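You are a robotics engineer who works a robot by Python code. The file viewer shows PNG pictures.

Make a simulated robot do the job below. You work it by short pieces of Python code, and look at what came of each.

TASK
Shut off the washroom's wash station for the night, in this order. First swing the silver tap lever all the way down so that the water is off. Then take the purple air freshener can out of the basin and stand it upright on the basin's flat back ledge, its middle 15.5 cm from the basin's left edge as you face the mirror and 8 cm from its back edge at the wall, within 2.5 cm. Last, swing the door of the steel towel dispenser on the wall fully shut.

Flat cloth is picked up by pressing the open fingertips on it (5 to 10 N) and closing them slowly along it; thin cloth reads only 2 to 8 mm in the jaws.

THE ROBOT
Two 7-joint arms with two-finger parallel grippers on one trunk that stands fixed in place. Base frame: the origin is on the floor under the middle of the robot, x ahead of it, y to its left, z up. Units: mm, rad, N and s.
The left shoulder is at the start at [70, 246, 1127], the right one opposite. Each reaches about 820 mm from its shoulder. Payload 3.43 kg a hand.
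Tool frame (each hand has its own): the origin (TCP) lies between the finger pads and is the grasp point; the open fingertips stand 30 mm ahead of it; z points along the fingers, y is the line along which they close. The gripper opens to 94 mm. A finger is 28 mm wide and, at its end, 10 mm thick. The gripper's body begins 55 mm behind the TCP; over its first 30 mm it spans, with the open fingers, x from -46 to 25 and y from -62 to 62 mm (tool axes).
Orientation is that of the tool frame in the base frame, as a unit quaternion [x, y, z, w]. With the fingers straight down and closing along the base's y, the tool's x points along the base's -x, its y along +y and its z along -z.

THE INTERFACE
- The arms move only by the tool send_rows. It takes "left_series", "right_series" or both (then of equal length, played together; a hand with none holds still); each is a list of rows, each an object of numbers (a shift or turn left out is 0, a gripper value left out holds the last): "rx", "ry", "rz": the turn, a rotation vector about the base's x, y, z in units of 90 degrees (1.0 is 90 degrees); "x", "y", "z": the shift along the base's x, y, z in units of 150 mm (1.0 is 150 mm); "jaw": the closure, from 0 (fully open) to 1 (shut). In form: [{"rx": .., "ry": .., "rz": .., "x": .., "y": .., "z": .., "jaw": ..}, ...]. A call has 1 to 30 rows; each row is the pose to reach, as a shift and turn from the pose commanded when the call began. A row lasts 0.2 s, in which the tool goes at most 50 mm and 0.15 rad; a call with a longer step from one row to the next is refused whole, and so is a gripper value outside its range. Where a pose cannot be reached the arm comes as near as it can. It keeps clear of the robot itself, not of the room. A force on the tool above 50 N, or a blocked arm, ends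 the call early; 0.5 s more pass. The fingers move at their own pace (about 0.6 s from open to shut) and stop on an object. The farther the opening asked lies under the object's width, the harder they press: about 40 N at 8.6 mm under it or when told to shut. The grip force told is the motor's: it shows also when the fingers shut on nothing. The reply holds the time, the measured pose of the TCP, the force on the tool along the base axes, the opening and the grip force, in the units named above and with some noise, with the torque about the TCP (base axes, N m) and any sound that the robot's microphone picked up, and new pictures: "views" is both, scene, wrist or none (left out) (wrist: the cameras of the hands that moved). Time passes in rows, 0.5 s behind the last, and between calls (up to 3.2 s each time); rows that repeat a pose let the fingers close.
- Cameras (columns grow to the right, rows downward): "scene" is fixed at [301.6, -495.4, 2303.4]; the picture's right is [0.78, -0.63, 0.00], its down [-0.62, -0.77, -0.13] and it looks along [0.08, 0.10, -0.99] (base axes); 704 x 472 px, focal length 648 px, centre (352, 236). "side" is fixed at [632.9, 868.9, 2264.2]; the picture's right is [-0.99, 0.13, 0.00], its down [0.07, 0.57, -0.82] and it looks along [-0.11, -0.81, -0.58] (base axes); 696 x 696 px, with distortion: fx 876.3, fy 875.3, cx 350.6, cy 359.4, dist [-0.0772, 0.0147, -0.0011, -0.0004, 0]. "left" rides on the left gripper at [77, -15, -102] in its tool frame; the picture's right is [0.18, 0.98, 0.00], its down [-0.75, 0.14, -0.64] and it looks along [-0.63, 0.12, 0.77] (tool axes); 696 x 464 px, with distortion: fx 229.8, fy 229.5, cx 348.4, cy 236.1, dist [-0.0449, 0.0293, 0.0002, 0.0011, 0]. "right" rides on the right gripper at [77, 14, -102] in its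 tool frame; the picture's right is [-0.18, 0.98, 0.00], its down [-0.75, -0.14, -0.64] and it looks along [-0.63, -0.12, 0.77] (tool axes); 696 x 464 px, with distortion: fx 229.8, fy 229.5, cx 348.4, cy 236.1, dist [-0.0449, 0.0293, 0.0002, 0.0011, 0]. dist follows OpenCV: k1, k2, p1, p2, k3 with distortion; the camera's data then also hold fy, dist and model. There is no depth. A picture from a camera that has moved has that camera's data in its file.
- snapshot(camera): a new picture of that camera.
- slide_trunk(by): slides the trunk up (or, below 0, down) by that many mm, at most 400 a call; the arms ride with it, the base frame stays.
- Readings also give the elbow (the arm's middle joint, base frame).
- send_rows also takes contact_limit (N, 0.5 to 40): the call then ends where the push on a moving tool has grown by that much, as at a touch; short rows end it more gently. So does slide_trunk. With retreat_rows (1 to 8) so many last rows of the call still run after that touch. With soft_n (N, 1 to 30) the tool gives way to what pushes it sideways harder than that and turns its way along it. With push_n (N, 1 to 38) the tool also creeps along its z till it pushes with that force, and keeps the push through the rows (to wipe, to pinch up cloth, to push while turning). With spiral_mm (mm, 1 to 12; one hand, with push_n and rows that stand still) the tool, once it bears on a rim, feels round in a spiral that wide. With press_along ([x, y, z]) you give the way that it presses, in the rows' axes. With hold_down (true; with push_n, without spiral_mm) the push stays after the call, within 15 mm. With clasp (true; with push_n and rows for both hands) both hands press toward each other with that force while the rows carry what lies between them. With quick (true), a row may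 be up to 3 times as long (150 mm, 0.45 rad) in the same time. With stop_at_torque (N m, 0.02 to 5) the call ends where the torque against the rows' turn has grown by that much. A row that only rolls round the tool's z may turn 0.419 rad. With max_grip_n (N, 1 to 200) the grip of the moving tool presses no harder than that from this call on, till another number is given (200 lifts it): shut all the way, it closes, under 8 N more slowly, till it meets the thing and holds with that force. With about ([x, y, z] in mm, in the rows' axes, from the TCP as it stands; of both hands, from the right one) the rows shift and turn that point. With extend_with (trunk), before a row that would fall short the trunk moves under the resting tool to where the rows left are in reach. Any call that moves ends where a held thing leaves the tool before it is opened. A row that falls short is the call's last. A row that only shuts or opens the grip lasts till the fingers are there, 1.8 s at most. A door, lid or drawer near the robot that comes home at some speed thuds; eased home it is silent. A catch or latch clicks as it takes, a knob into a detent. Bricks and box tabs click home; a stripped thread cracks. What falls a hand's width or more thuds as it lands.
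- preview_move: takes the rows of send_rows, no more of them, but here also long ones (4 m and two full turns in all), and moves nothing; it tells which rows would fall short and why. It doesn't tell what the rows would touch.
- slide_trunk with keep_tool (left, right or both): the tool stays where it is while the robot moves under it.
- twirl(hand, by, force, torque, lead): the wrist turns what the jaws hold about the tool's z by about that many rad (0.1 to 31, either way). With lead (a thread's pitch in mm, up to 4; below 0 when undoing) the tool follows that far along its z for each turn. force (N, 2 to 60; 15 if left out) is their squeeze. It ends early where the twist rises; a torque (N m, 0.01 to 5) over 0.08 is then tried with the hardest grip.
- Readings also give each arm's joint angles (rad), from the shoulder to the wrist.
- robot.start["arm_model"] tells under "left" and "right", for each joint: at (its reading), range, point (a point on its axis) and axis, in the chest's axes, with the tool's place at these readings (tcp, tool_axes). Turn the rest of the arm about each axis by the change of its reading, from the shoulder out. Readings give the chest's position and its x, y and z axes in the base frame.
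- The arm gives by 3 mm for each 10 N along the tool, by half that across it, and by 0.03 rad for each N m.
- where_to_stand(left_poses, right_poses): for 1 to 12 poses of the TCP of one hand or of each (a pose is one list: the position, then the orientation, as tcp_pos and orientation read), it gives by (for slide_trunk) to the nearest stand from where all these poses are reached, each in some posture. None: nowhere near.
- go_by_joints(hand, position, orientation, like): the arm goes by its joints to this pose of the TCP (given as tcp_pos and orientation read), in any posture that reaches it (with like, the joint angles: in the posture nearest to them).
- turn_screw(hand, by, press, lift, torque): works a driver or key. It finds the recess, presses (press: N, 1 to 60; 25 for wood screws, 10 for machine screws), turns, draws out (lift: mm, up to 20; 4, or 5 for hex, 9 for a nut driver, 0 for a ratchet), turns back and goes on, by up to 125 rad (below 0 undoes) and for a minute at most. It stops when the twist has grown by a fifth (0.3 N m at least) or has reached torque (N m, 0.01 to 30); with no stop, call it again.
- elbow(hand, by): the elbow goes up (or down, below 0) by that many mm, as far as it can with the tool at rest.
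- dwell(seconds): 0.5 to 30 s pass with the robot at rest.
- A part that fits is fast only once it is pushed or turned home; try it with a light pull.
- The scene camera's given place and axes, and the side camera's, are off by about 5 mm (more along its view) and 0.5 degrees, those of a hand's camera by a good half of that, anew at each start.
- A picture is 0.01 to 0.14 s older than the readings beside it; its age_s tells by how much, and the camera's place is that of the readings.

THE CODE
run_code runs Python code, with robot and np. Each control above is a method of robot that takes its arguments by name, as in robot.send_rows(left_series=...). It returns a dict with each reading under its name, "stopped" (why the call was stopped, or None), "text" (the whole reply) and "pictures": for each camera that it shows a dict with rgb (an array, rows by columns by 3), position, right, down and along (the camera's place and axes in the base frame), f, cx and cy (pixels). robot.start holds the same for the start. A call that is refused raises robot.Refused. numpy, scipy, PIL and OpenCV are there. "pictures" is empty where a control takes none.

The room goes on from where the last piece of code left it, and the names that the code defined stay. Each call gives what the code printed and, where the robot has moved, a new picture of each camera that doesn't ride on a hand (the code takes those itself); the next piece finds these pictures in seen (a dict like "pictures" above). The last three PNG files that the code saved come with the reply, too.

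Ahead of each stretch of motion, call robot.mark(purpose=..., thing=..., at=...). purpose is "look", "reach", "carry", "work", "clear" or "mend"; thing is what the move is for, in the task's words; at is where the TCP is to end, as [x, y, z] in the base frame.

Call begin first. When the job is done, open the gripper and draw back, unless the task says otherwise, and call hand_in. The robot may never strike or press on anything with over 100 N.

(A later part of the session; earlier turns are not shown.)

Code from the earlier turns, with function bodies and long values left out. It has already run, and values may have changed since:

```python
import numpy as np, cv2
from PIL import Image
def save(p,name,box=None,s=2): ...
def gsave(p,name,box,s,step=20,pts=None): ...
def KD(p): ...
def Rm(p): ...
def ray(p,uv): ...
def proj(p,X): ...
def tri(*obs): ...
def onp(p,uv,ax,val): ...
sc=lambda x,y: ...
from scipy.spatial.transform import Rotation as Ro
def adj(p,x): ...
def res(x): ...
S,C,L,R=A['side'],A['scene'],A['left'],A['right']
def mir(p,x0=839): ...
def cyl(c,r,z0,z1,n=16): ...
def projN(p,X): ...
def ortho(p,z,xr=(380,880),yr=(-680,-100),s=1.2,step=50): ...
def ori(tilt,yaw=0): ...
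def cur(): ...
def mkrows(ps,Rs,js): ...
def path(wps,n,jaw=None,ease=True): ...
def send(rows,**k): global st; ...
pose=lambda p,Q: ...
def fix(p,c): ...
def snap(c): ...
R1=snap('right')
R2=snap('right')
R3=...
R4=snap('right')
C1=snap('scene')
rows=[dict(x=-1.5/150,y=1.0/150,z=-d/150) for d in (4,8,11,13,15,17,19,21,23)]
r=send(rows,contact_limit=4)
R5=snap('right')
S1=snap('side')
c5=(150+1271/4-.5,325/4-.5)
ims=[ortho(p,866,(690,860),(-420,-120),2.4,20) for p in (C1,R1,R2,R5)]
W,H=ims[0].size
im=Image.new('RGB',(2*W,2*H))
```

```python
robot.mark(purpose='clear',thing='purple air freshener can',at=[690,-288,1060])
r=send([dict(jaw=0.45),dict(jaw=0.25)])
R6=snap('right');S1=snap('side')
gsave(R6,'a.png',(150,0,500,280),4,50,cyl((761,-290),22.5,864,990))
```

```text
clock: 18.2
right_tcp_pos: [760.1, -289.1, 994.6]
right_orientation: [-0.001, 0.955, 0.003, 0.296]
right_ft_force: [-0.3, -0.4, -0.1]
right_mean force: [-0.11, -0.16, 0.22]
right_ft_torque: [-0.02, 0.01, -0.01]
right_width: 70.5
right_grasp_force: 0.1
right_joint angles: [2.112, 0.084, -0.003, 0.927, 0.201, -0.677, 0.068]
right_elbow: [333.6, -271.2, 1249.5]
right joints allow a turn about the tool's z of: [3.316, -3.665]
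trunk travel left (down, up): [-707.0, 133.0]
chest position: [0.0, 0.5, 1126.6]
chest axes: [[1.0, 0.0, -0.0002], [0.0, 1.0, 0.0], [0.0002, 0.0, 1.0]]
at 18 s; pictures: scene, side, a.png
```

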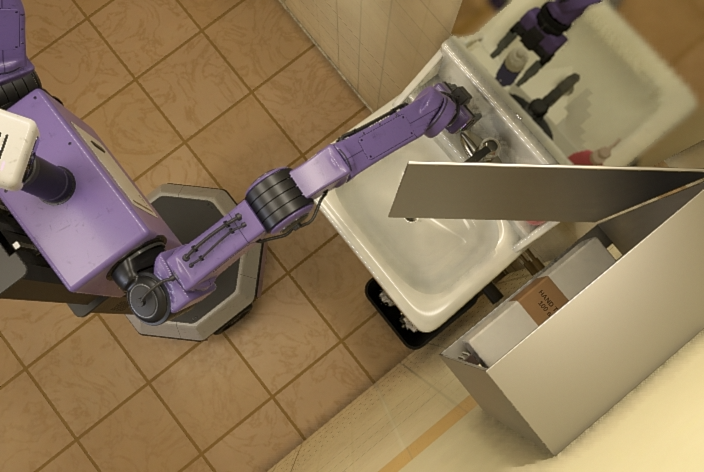

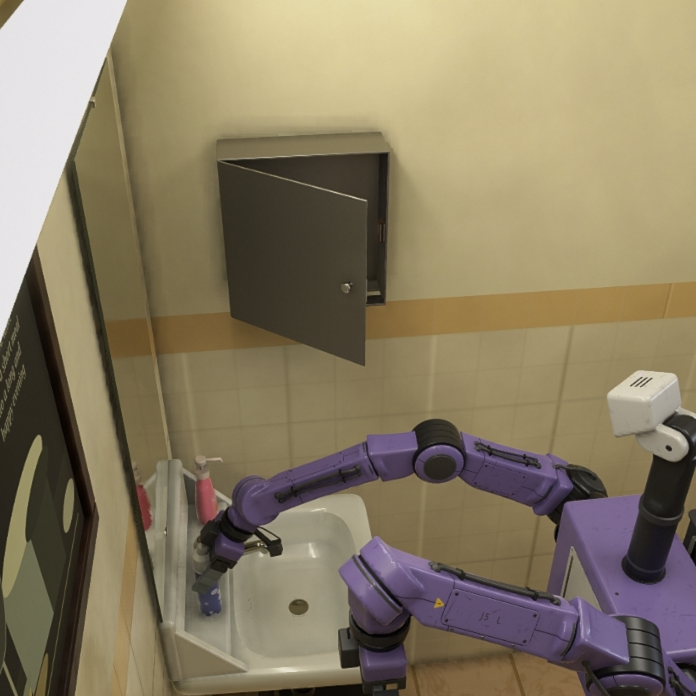

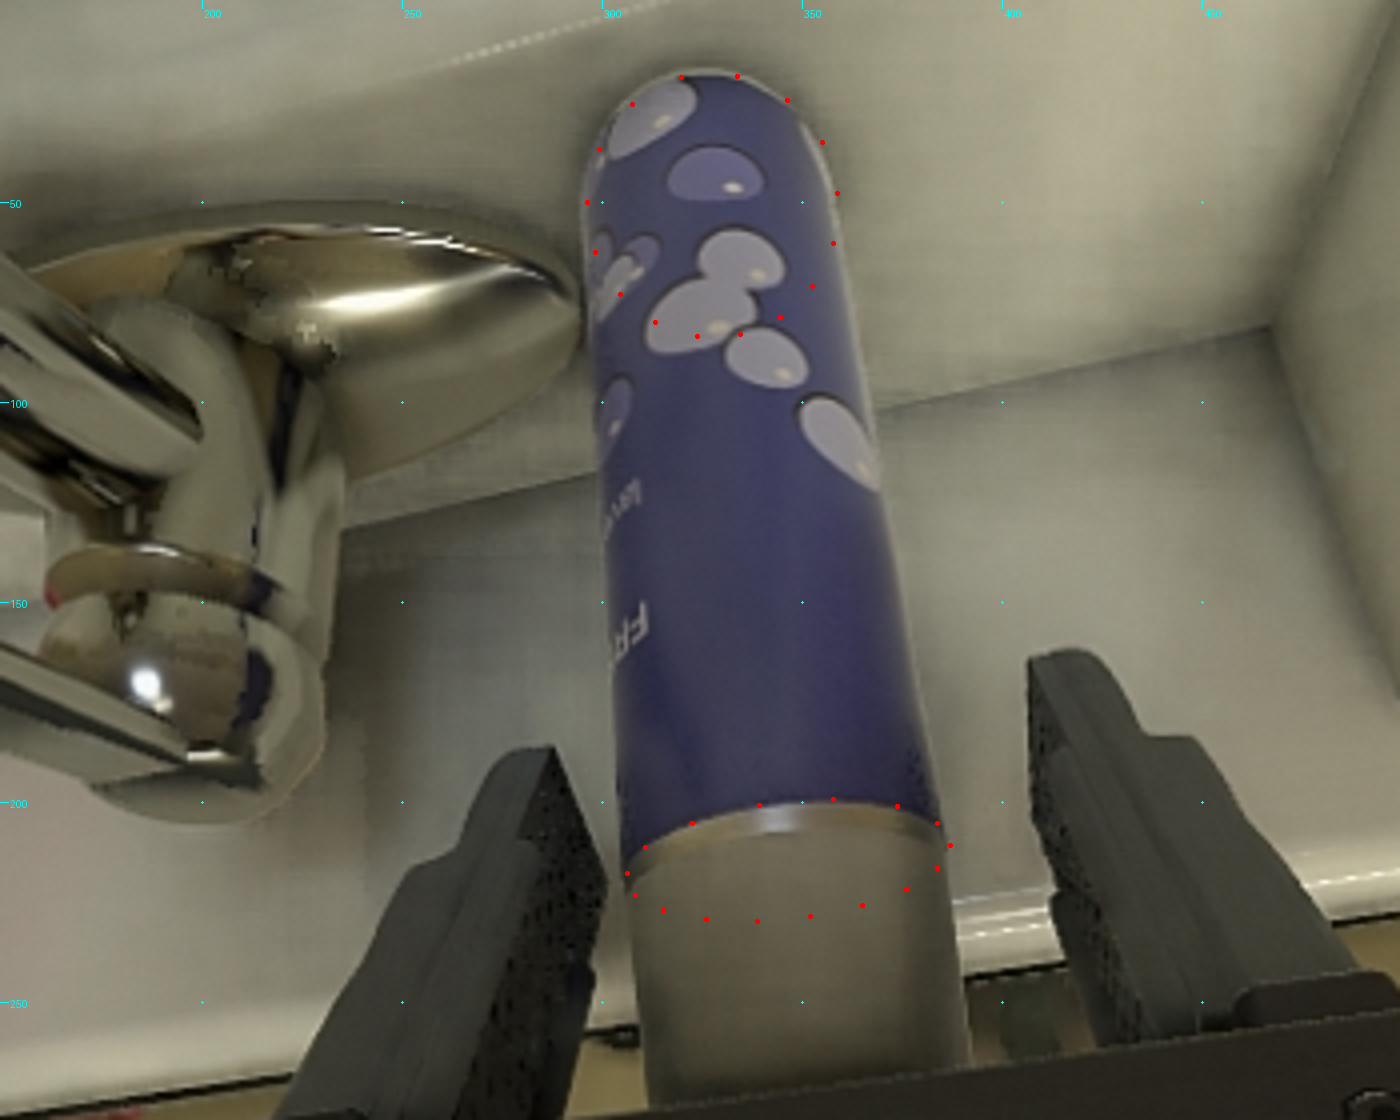

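```python
Hh=np.array([680,-611.]);QD=ori(110,-80);zD=QD.apply([0,0,1])
def doorp(th,off=0,r=262,z=1405):
    t=np.radians(th);u=np.array([-np.cos(t),np.sin(t)]);n=np.array([np.sin(t),np.cos(t)])
    return np.r_[Hh+r*u+off*n,z]-30*zD
pre=doorp(40.4,35);print(pre,zD)
rows,ps,Q=path([((698,-288,1043),ori(35)),((640,-300,1170),ori(62,-22)),((565,-345,1320),ori(92,-58)),(pre,QD)],21,jaw=lambda t:float(.25+.75*np.clip((t-.3)/.4,0,1)))
print(np.c_[ps.round(),(ps-190*Q.apply([0,0,1])).round(),[round(w['jaw'],2) for w in rows]])
print(max((Q[i+1]*Q[i].inv()).magnitude() for i in range(len(Q)-1)))
print(robot.preview_move(right_series=rows)['text'])
ex=[doorp(a,5) for a in (35,25,15,5,0)]
print(robot.preview_move(right_series=rows+mkrows(ex,[QD]*5,[None]*5))['text'])
```

```text
[ 498.26588263 -386.77624781 1394.7393957 ] [ 0.16317591 -0.92541658  0.34202014]
[[ 7.480e+02 -2.890e+02  1.002e+03  6.400e+02 -2.900e+02  1.159e+03
   2.500e-01]
 [ 7.230e+02 -2.880e+02  1.019e+03  6.150e+02 -2.890e+02  1.176e+03
   2.500e-01]
 [ 6.990e+02 -2.880e+02  1.042e+03  5.900e+02 -2.880e+02  1.198e+03
   2.500e-01]
 [ 6.840e+02 -2.890e+02  1.066e+03  5.620e+02 -2.780e+02  1.212e+03
   2.500e-01]
 [ 6.720e+02 -2.900e+02  1.090e+03  5.400e+02 -2.690e+02  1.224e+03
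   2.500e-01]
 [ 6.620e+02 -2.930e+02  1.114e+03  5.210e+02 -2.590e+02  1.236e+03
   2.500e-01]
 [ 6.540e+02 -2.950e+02  1.137e+03  5.050e+02 -2.500e+02  1.247e+03
   2.800e-01]
 [ 6.440e+02 -2.990e+02  1.160e+03  4.900e+02 -2.410e+02  1.256e+03
   3.800e-01]
 [ 6.340e+02 -3.020e+02  1.182e+03  4.790e+02 -2.290e+02  1.265e+03
   4.800e-01]
 [ 6.240e+02 -3.060e+02  1.204e+03  4.720e+02 -2.170e+02  1.274e+03
   5.800e-01]
 [ 6.140e+02 -3.120e+02  1.226e+03  4.670e+02 -2.070e+02  1.283e+03
   6.700e-01]
 [ 6.050e+02 -3.180e+02  1.247e+03  4.640e+02 -1.990e+02  1.291e+03
   7.700e-01]
 [ 5.950e+02 -3.250e+02  1.268e+03  4.620e+02 -1.920e+02  1.298e+03
   8.700e-01]
 [ 5.840e+02 -3.320e+02  1.288e+03  4.620e+02 -1.880e+02  1.304e+03
   9.700e-01]
 [ 5.730e+02 -3.400e+02  1.307e+03  4.630e+02 -1.850e+02  1.310e+03
   1.000e+00]
 [ 5.610e+02 -3.470e+02  1.326e+03  4.650e+02 -1.840e+02  1.315e+03
   1.000e+00]
 [ 5.470e+02 -3.560e+02  1.344e+03  4.660e+02 -1.860e+02  1.319e+03
   1.000e+00]
 [ 5.320e+02 -3.650e+02  1.361e+03  4.670e+02 -1.910e+02  1.323e+03
   1.000e+00]
 [ 5.170e+02 -3.750e+02  1.377e+03  4.670e+02 -1.990e+02  1.326e+03
   1.000e+00]
 [ 5.040e+02 -3.830e+02  1.389e+03  4.670e+02 -2.070e+02  1.329e+03
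   1.000e+00]
 [ 4.980e+02 -3.870e+02  1.395e+03  4.670e+02 -2.110e+02  1.330e+03
   1.000e+00]]
0.11205174759356831
every row is in reach
every row is in reach
at 18 s; pictures: scene, side
```

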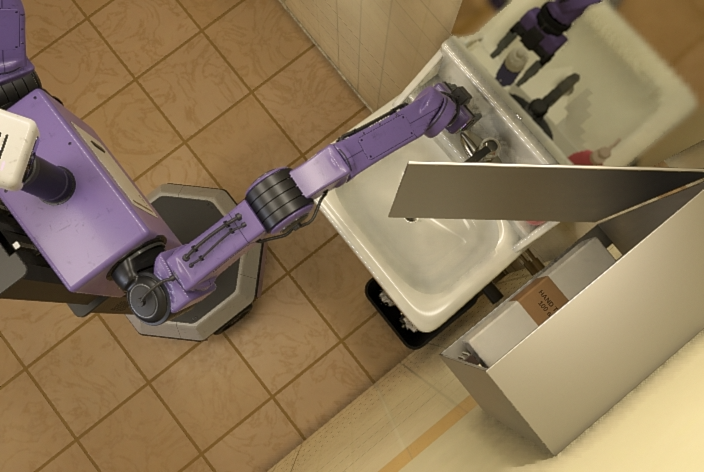

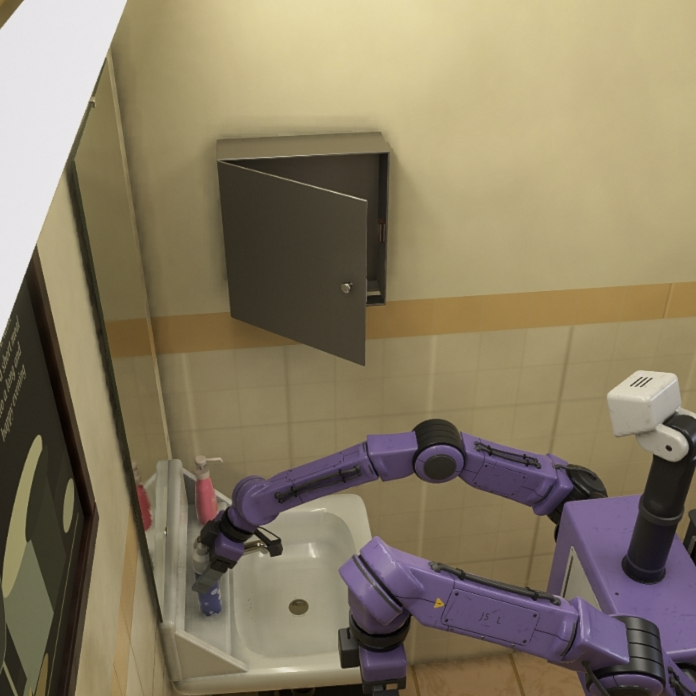

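```python
r=send(mkrows([(748,-289,1003),(722,-289,1025),(690,-288,1060)],[ori(35)]*3,[None]*3))
if not r['stopped']:
    rows,ps,Q=path([((640,-300,1170),ori(62,-22)),((565,-345,1320),ori(92,-58)),(pre,QD)],17,jaw=lambda t:float(.25+.75*np.clip((t-.15)/.5,0,1)))
    robot.mark(purpose='reach',thing='door of the steel towel dispenser',at=[float(v) for v in pre])
    r=send(rows)
R7=snap('right');S1=snap('side');C1=snap('scene')
gsave(R7,'a.png',(0,0,696,464),2,50)
gsave(S1,'b.png',(140,470,340,670),6,20,cyl((761,-290),22.5,864,1020))
```

```text
clock: 19.4
right_tcp_pos: [690.0, -288.2, 1061.3]
right_orientation: [-0.003, 0.954, 0.0, 0.3]
right_ft_force: [-0.4, -0.2, -0.2]
right_ft_torque: [0.03, 0.01, 0.03]
right_width: 70.5
right_grasp_force: 0.0
right_joint angles: [2.494, 0.079, -0.035, 1.382, 0.168, -0.581, 0.042]
right_elbow: [267.6, -270.5, 1340.2]
right joints allow a turn about the tool's z of: [3.316, -3.84]
trunk travel left (down, up): [-707.0, 133.0]
chest position: [0.1, 0.4, 1126.6]
chest axes: [[1.0, 0.0001, -0.0004], [-0.0001, 1.0, 0.0], [0.0004, 0.0, 1.0]]
clock: 25.4
right_tcp_pos: [497.7, -385.9, 1393.8]
right_orientation: [0.37, 0.439, -0.526, 0.628]
right_ft_force: [0.5, 0.4, 0.4]
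right_ft_torque: [-0.02, 0.01, -0.01]
right_width: 0.3
right_grasp_force: 31.3
right_joint angles: [2.964, 0.175, 0.23, 1.751, -1.325, -2.194, 2.609]
right_elbow: [147.6, -288.7, 1403.8]
right joints allow a turn about the tool's z of: [0.349, -5.76]
trunk travel left (down, up): [-707.0, 133.0]
chest position: [-0.1, 0.7, 1126.5]
chest axes: [[1.0, 0.0, -0.0001], [0.0, 1.0, -0.0002], [0.0001, 0.0002, 1.0]]
at 25 s; pictures: scene, side, a.png, b.png
```

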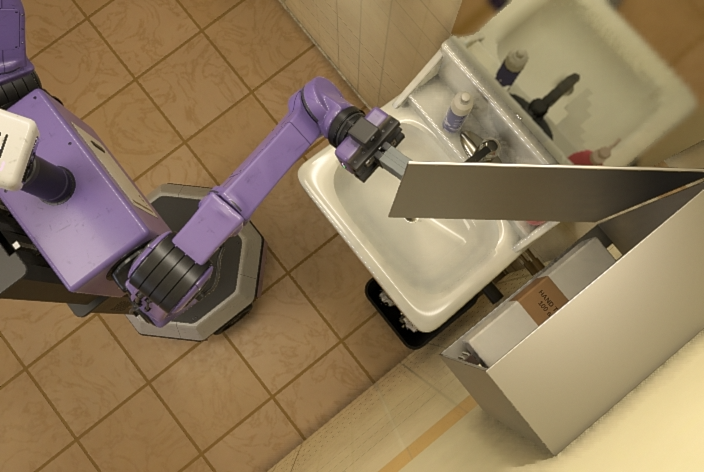

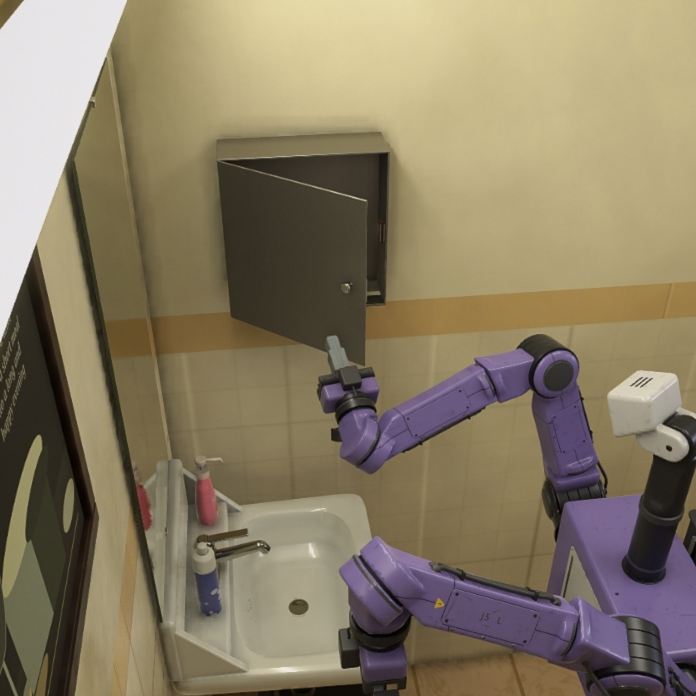

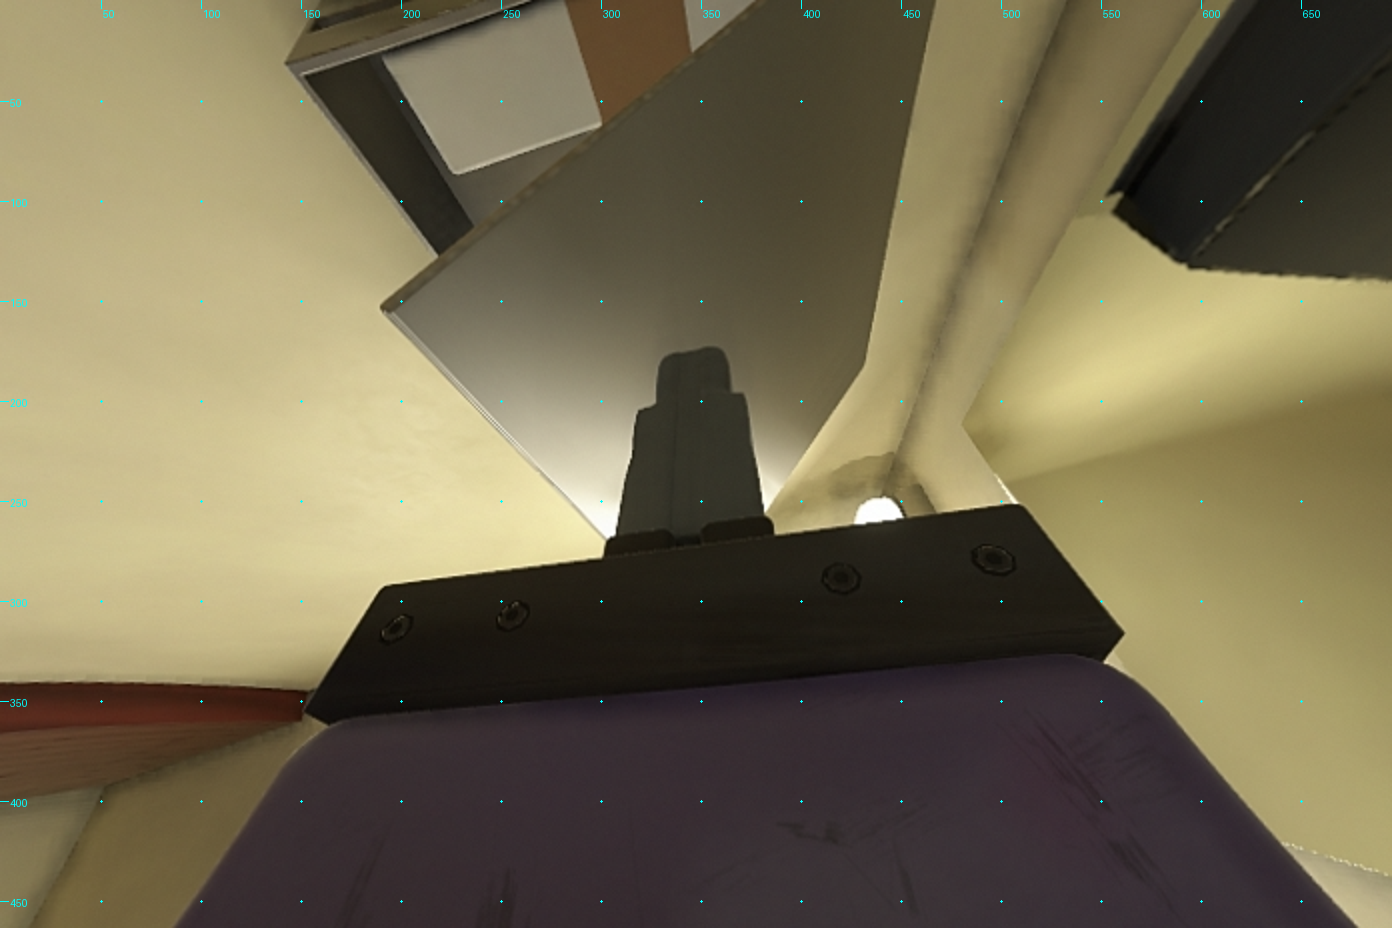

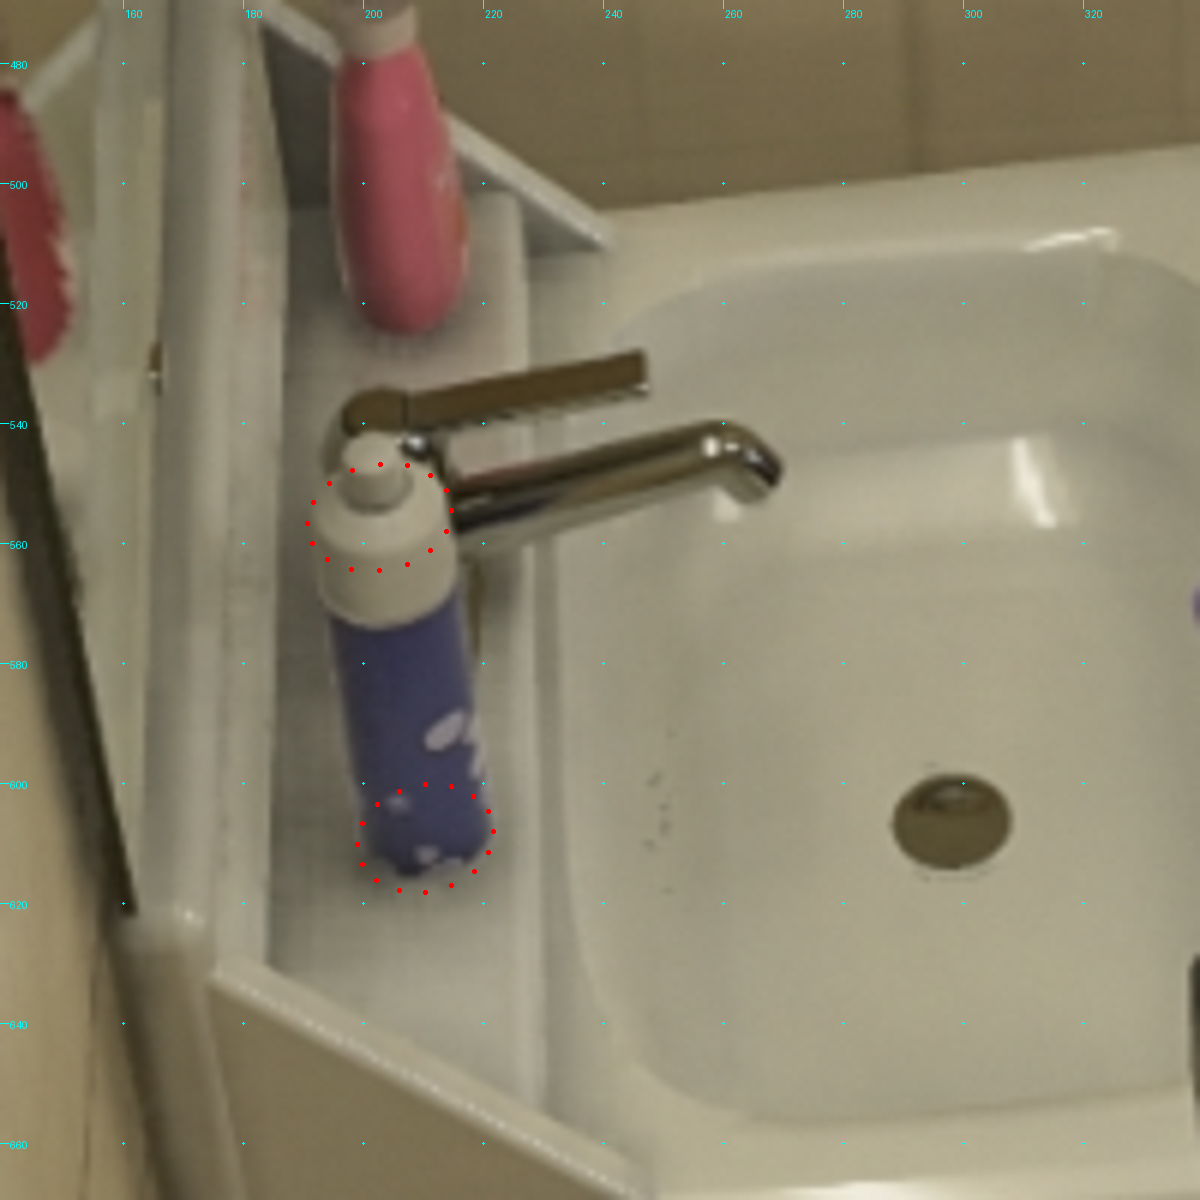

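```python
print('door corner',tri((R7,(191,153)),(S,(364.3,365)),(C,sc(326,650))),'box corner',tri((R7,(143,31.5)),(S,(385,304.3)),(C,sc(482,1063))))
ps=[doorp(40.4,25),doorp(40.4,15),doorp(40,10)]+[doorp(a,8) for a in [38.6,36.5,34,31,28,25,22,19,16,13.3,11,9,7.5]]
rows=mkrows(ps,[QD]*len(ps),[None]*len(ps))
pv=robot.preview_move(right_series=rows)['text'];print(pv)
if 'every row' in pv:
    robot.mark(purpose='work',thing='door of the steel towel dispenser',at=[float(v) for v in doorp(0,5)])
    r=send(rows)
    if not r['stopped']:
        ps=[doorp(a,8) for a in np.arange(6.5,-4.6,-1)]
        r=send(mkrows(ps,[QD]*len(ps),[None]*len(ps)),contact_limit=12)
R8=snap('right');S1=snap('side');C1=snap('scene')
gsave(R8,'a.png',(0,0,696,464),2,50)
gsave(C1,'b.png',(380,150,704,472),4,50)
```

```text
door corner (array([ 441.6, -412.1, 1345.8]), [2.1, 1.6, 2.2]) box corner (array([ 371.6, -616. , 1345.4]), [1.7, 2.2, 1.5])
every row is in reach
clock: 29.2
right_tcp_pos: [417.1, -543.1, 1394.5]
right_orientation: [0.37, 0.439, -0.526, 0.627]
right_ft_force: [1.2, 0.3, 0.3]
right_ft_torque: [0.01, 0.01, 0.01]
right_width: 0.3
right_grasp_force: 30.9
right_joint angles: [2.948, 1.309, 0.682, 1.979, -2.316, -2.32, 1.972]
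right_elbow: [110.5, -522.1, 1210.2]
right joints allow a turn about the tool's z of: [1.047, -4.887]
trunk travel left (down, up): [-707.0, 133.0]
chest position: [-0.2, 0.4, 1127.1]
chest axes: [[1.0, 0.0, -0.0001], [0.0, 1.0, 0.0001], [0.0001, -0.0001, 1.0]]
clock: 32.0
right_tcp_pos: [412.2, -574.3, 1395.3]
right_orientation: [0.369, 0.438, -0.527, 0.628]
right_ft_force: [0.2, 3.9, 0.0]
right_ft_torque: [0.0, -0.02, -0.05]
right_width: 0.3
right_grasp_force: 31.1
right_joint angles: [2.691, 1.44, 0.99, 1.944, -2.541, -2.147, 1.772]
right_elbow: [112.7, -526.9, 1176.2]
right joints allow a turn about the tool's z of: [1.222, -4.712]
trunk travel left (down, up): [-707.0, 133.0]
chest position: [0.5, 2.5, 1127.7]
chest axes: [[1.0, -0.0001, 0.0001], [0.0001, 1.0, -0.0014], [-0.0001, 0.0014, 1.0]]
heard: click
stopped in row 11 (right hand): the force on the tool changed by as much as was asked; the commanded pose now lies on the row's line, as far along as the tool got
at 32 s; pictures: scene, side, a.png, b.png
```

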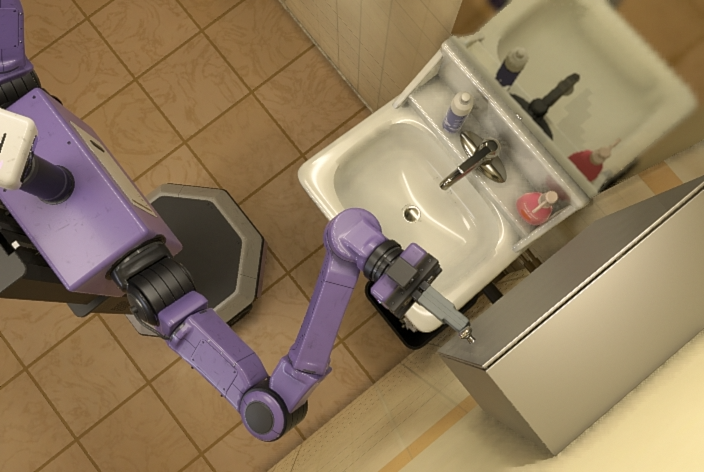

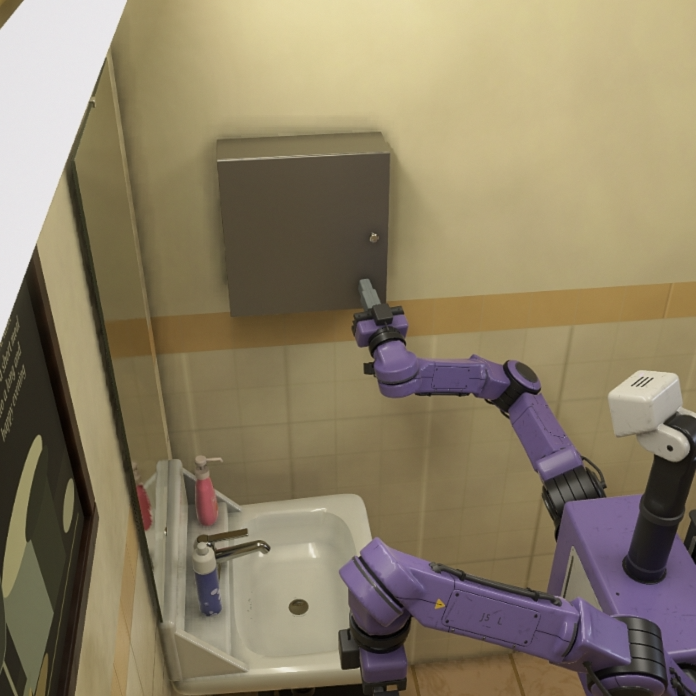

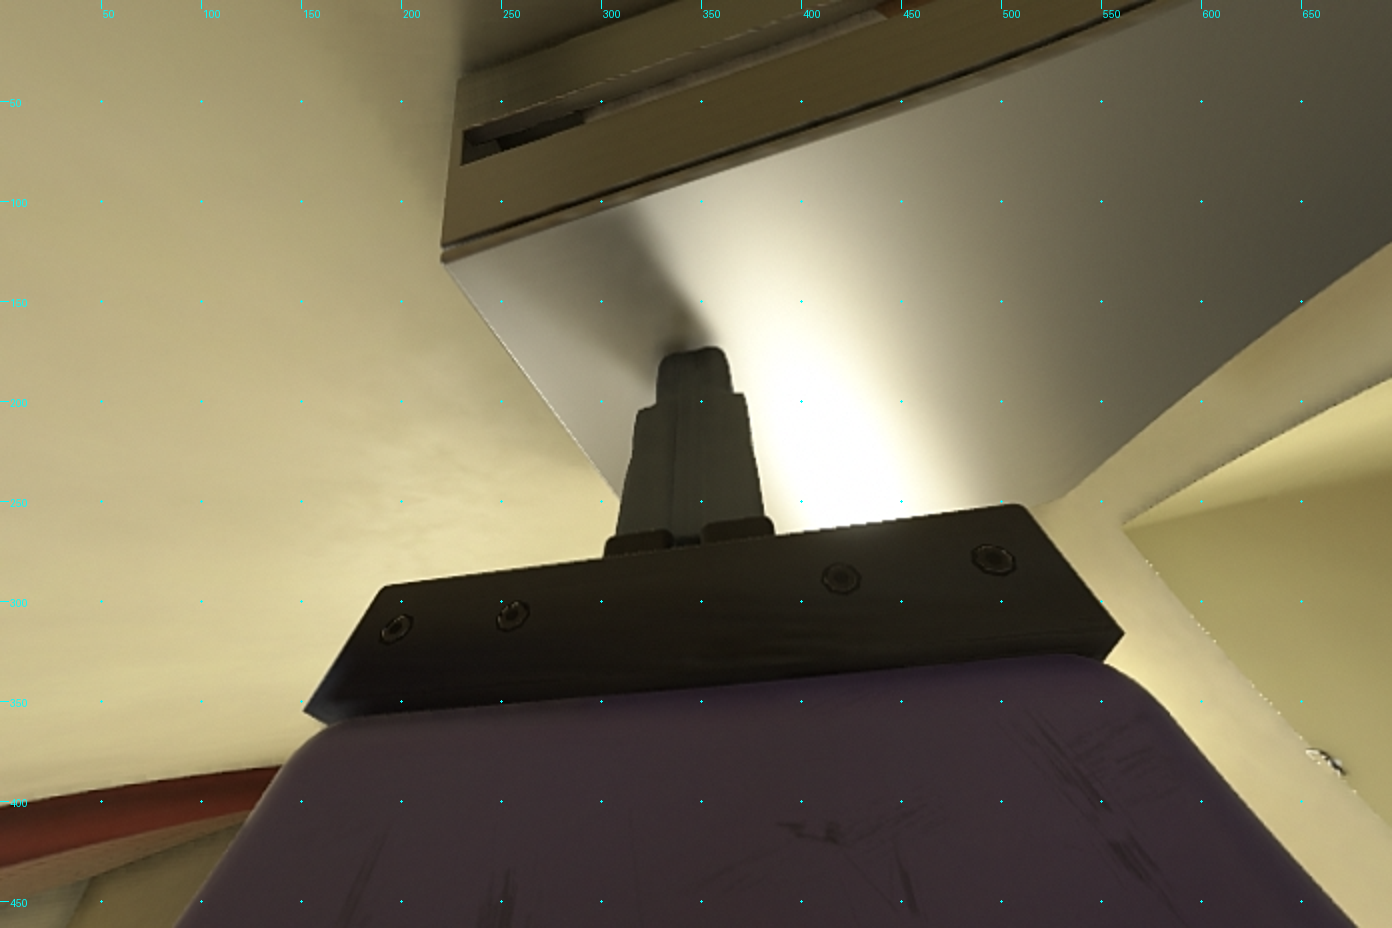

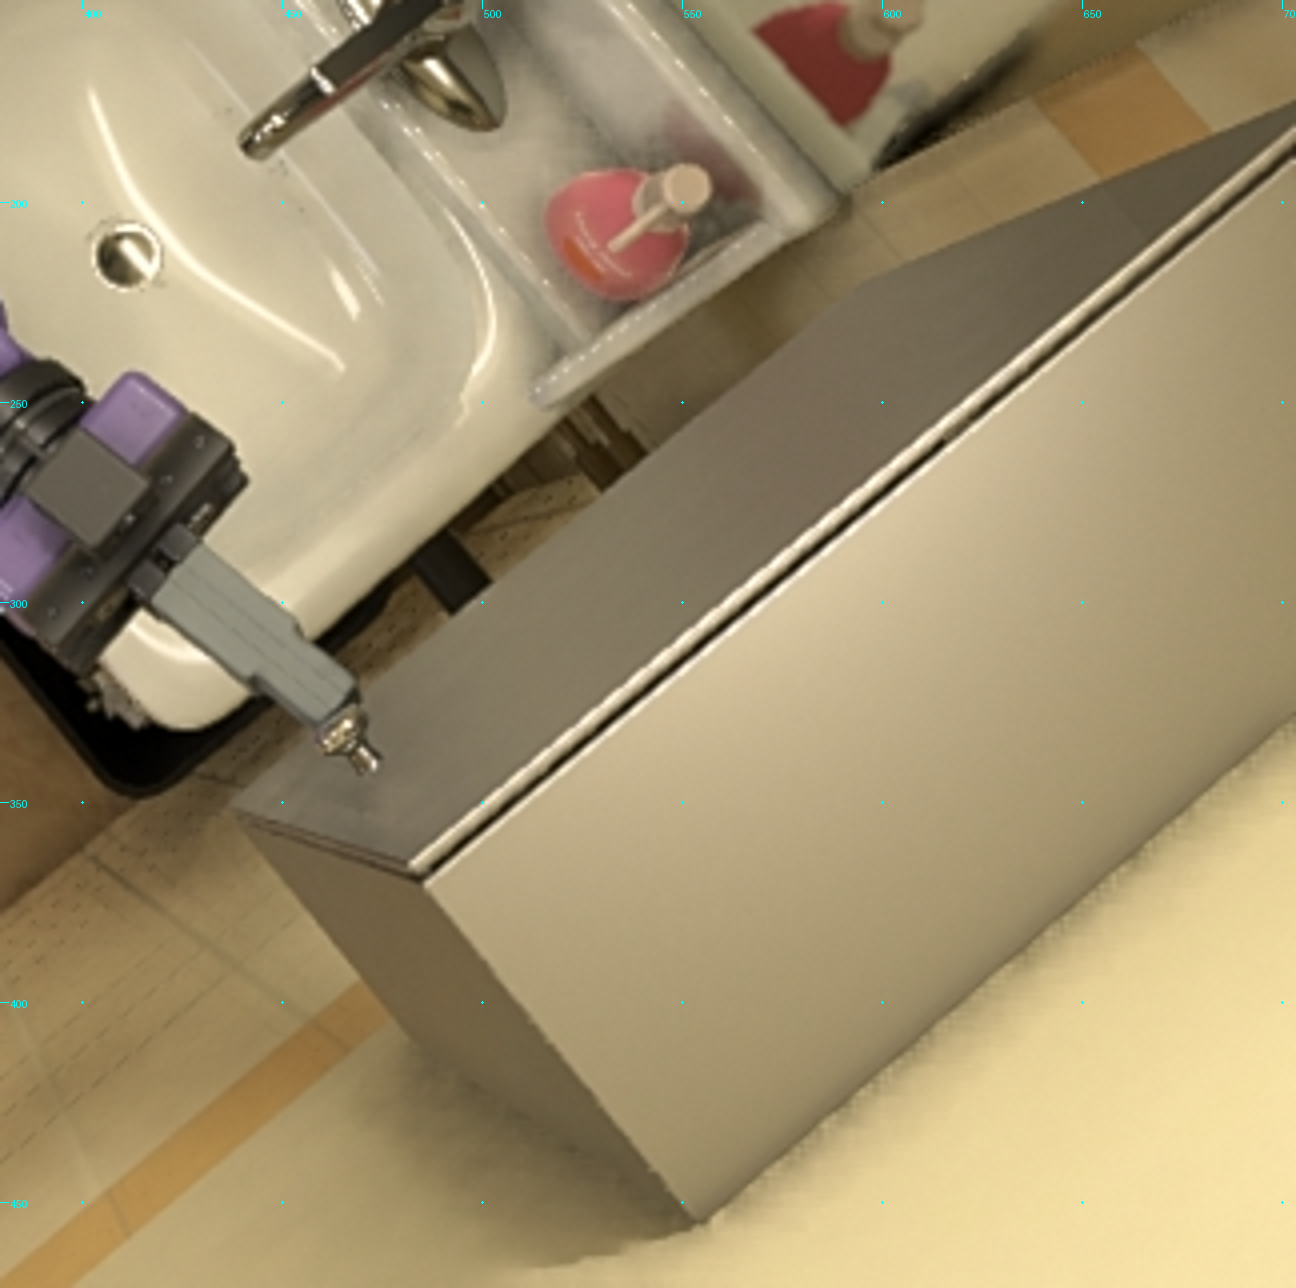

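```python
end=np.array([425,-455,1365.])
rows,ps,Q=path([(end,QD)],6,jaw=lambda t:float(1-np.clip((t-.15)/.6,0,1)))
pv=robot.preview_move(right_series=rows)['text'];print(pv)
robot.mark(purpose='clear',thing='door of the steel towel dispenser',at=[float(v) for v in end])
r=send(rows)
S1=snap('side');C1=snap('scene')
gsave(C1,'b.png',(380,150,704,472),4,50)
gsave(C1,'a.png',(380,20,540,200),7,20,cyl((761,-291),22.5,864,1020))
print('nozzle',tri((S1,(201.3,545.5)),(C1,(465.5,96.5))))
```

```text
every row is in reach
clock: 34.8
right_tcp_pos: [424.9, -463.3, 1362.0]
right_orientation: [0.368, 0.439, -0.526, 0.628]
right_ft_force: [0.7, 0.2, 0.3]
right_ft_torque: [0.01, 0.0, 0.0]
right_width: 92.1
right_grasp_force: 0.1
right_joint angles: [1.655, 1.23, 2.005, 2.087, -2.354, -2.749, 2.026]
right_elbow: [192.8, -509.3, 1150.3]
right joints allow a turn about the tool's z of: [1.396, -5.236]
trunk travel left (down, up): [-707.0, 133.0]
chest position: [-0.3, -0.9, 1127.3]
chest axes: [[1.0, 0.0, 0.0001], [0.0, 1.0, 0.0003], [-0.0001, -0.0003, 1.0]]
nozzle (array([ 761.1, -290.9, 1046.8]), [0.1, 0.1])
at 35 s; pictures: scene, side, b.png, a.png
```

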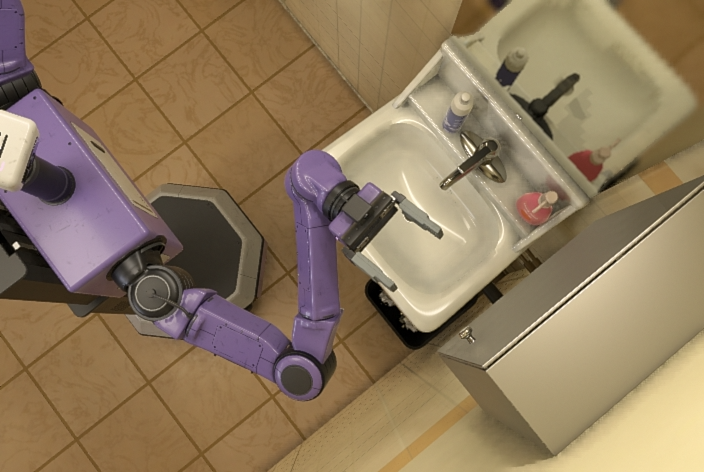

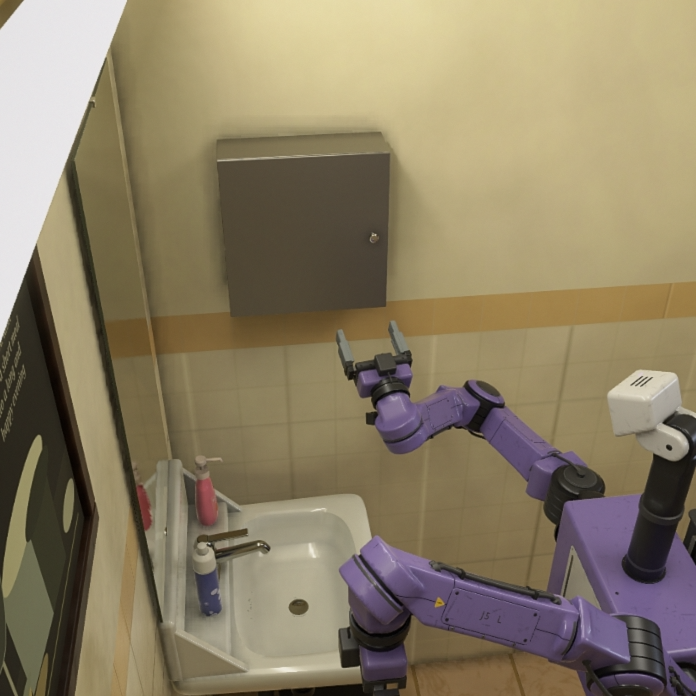

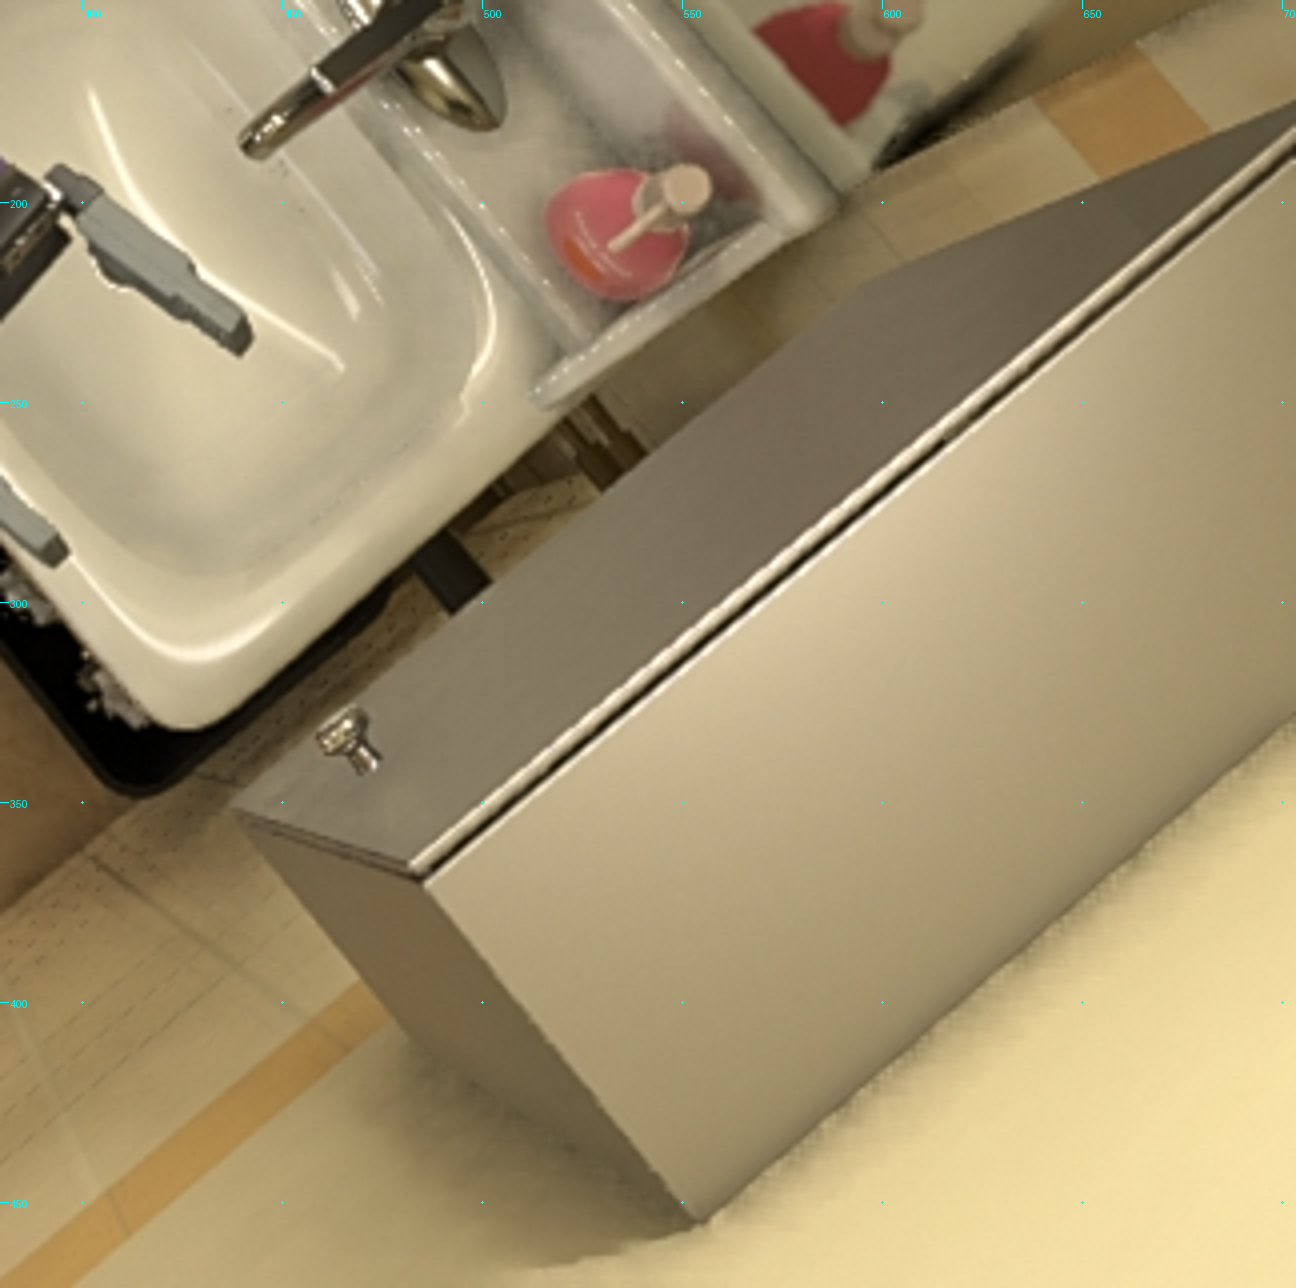

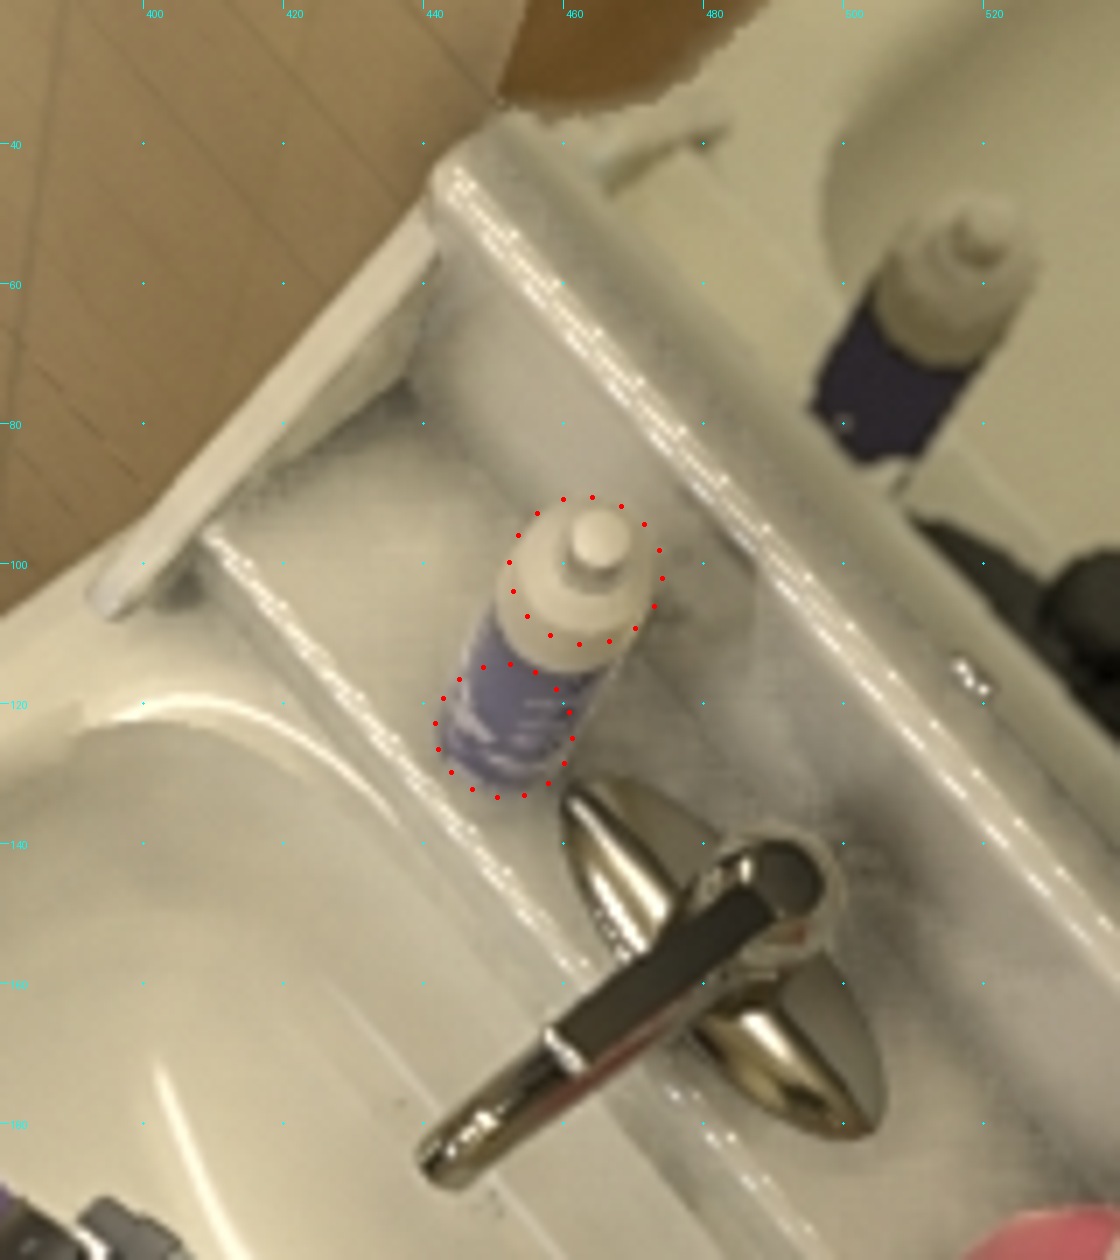

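Request:
hand_in()

```text
Handed in.
```

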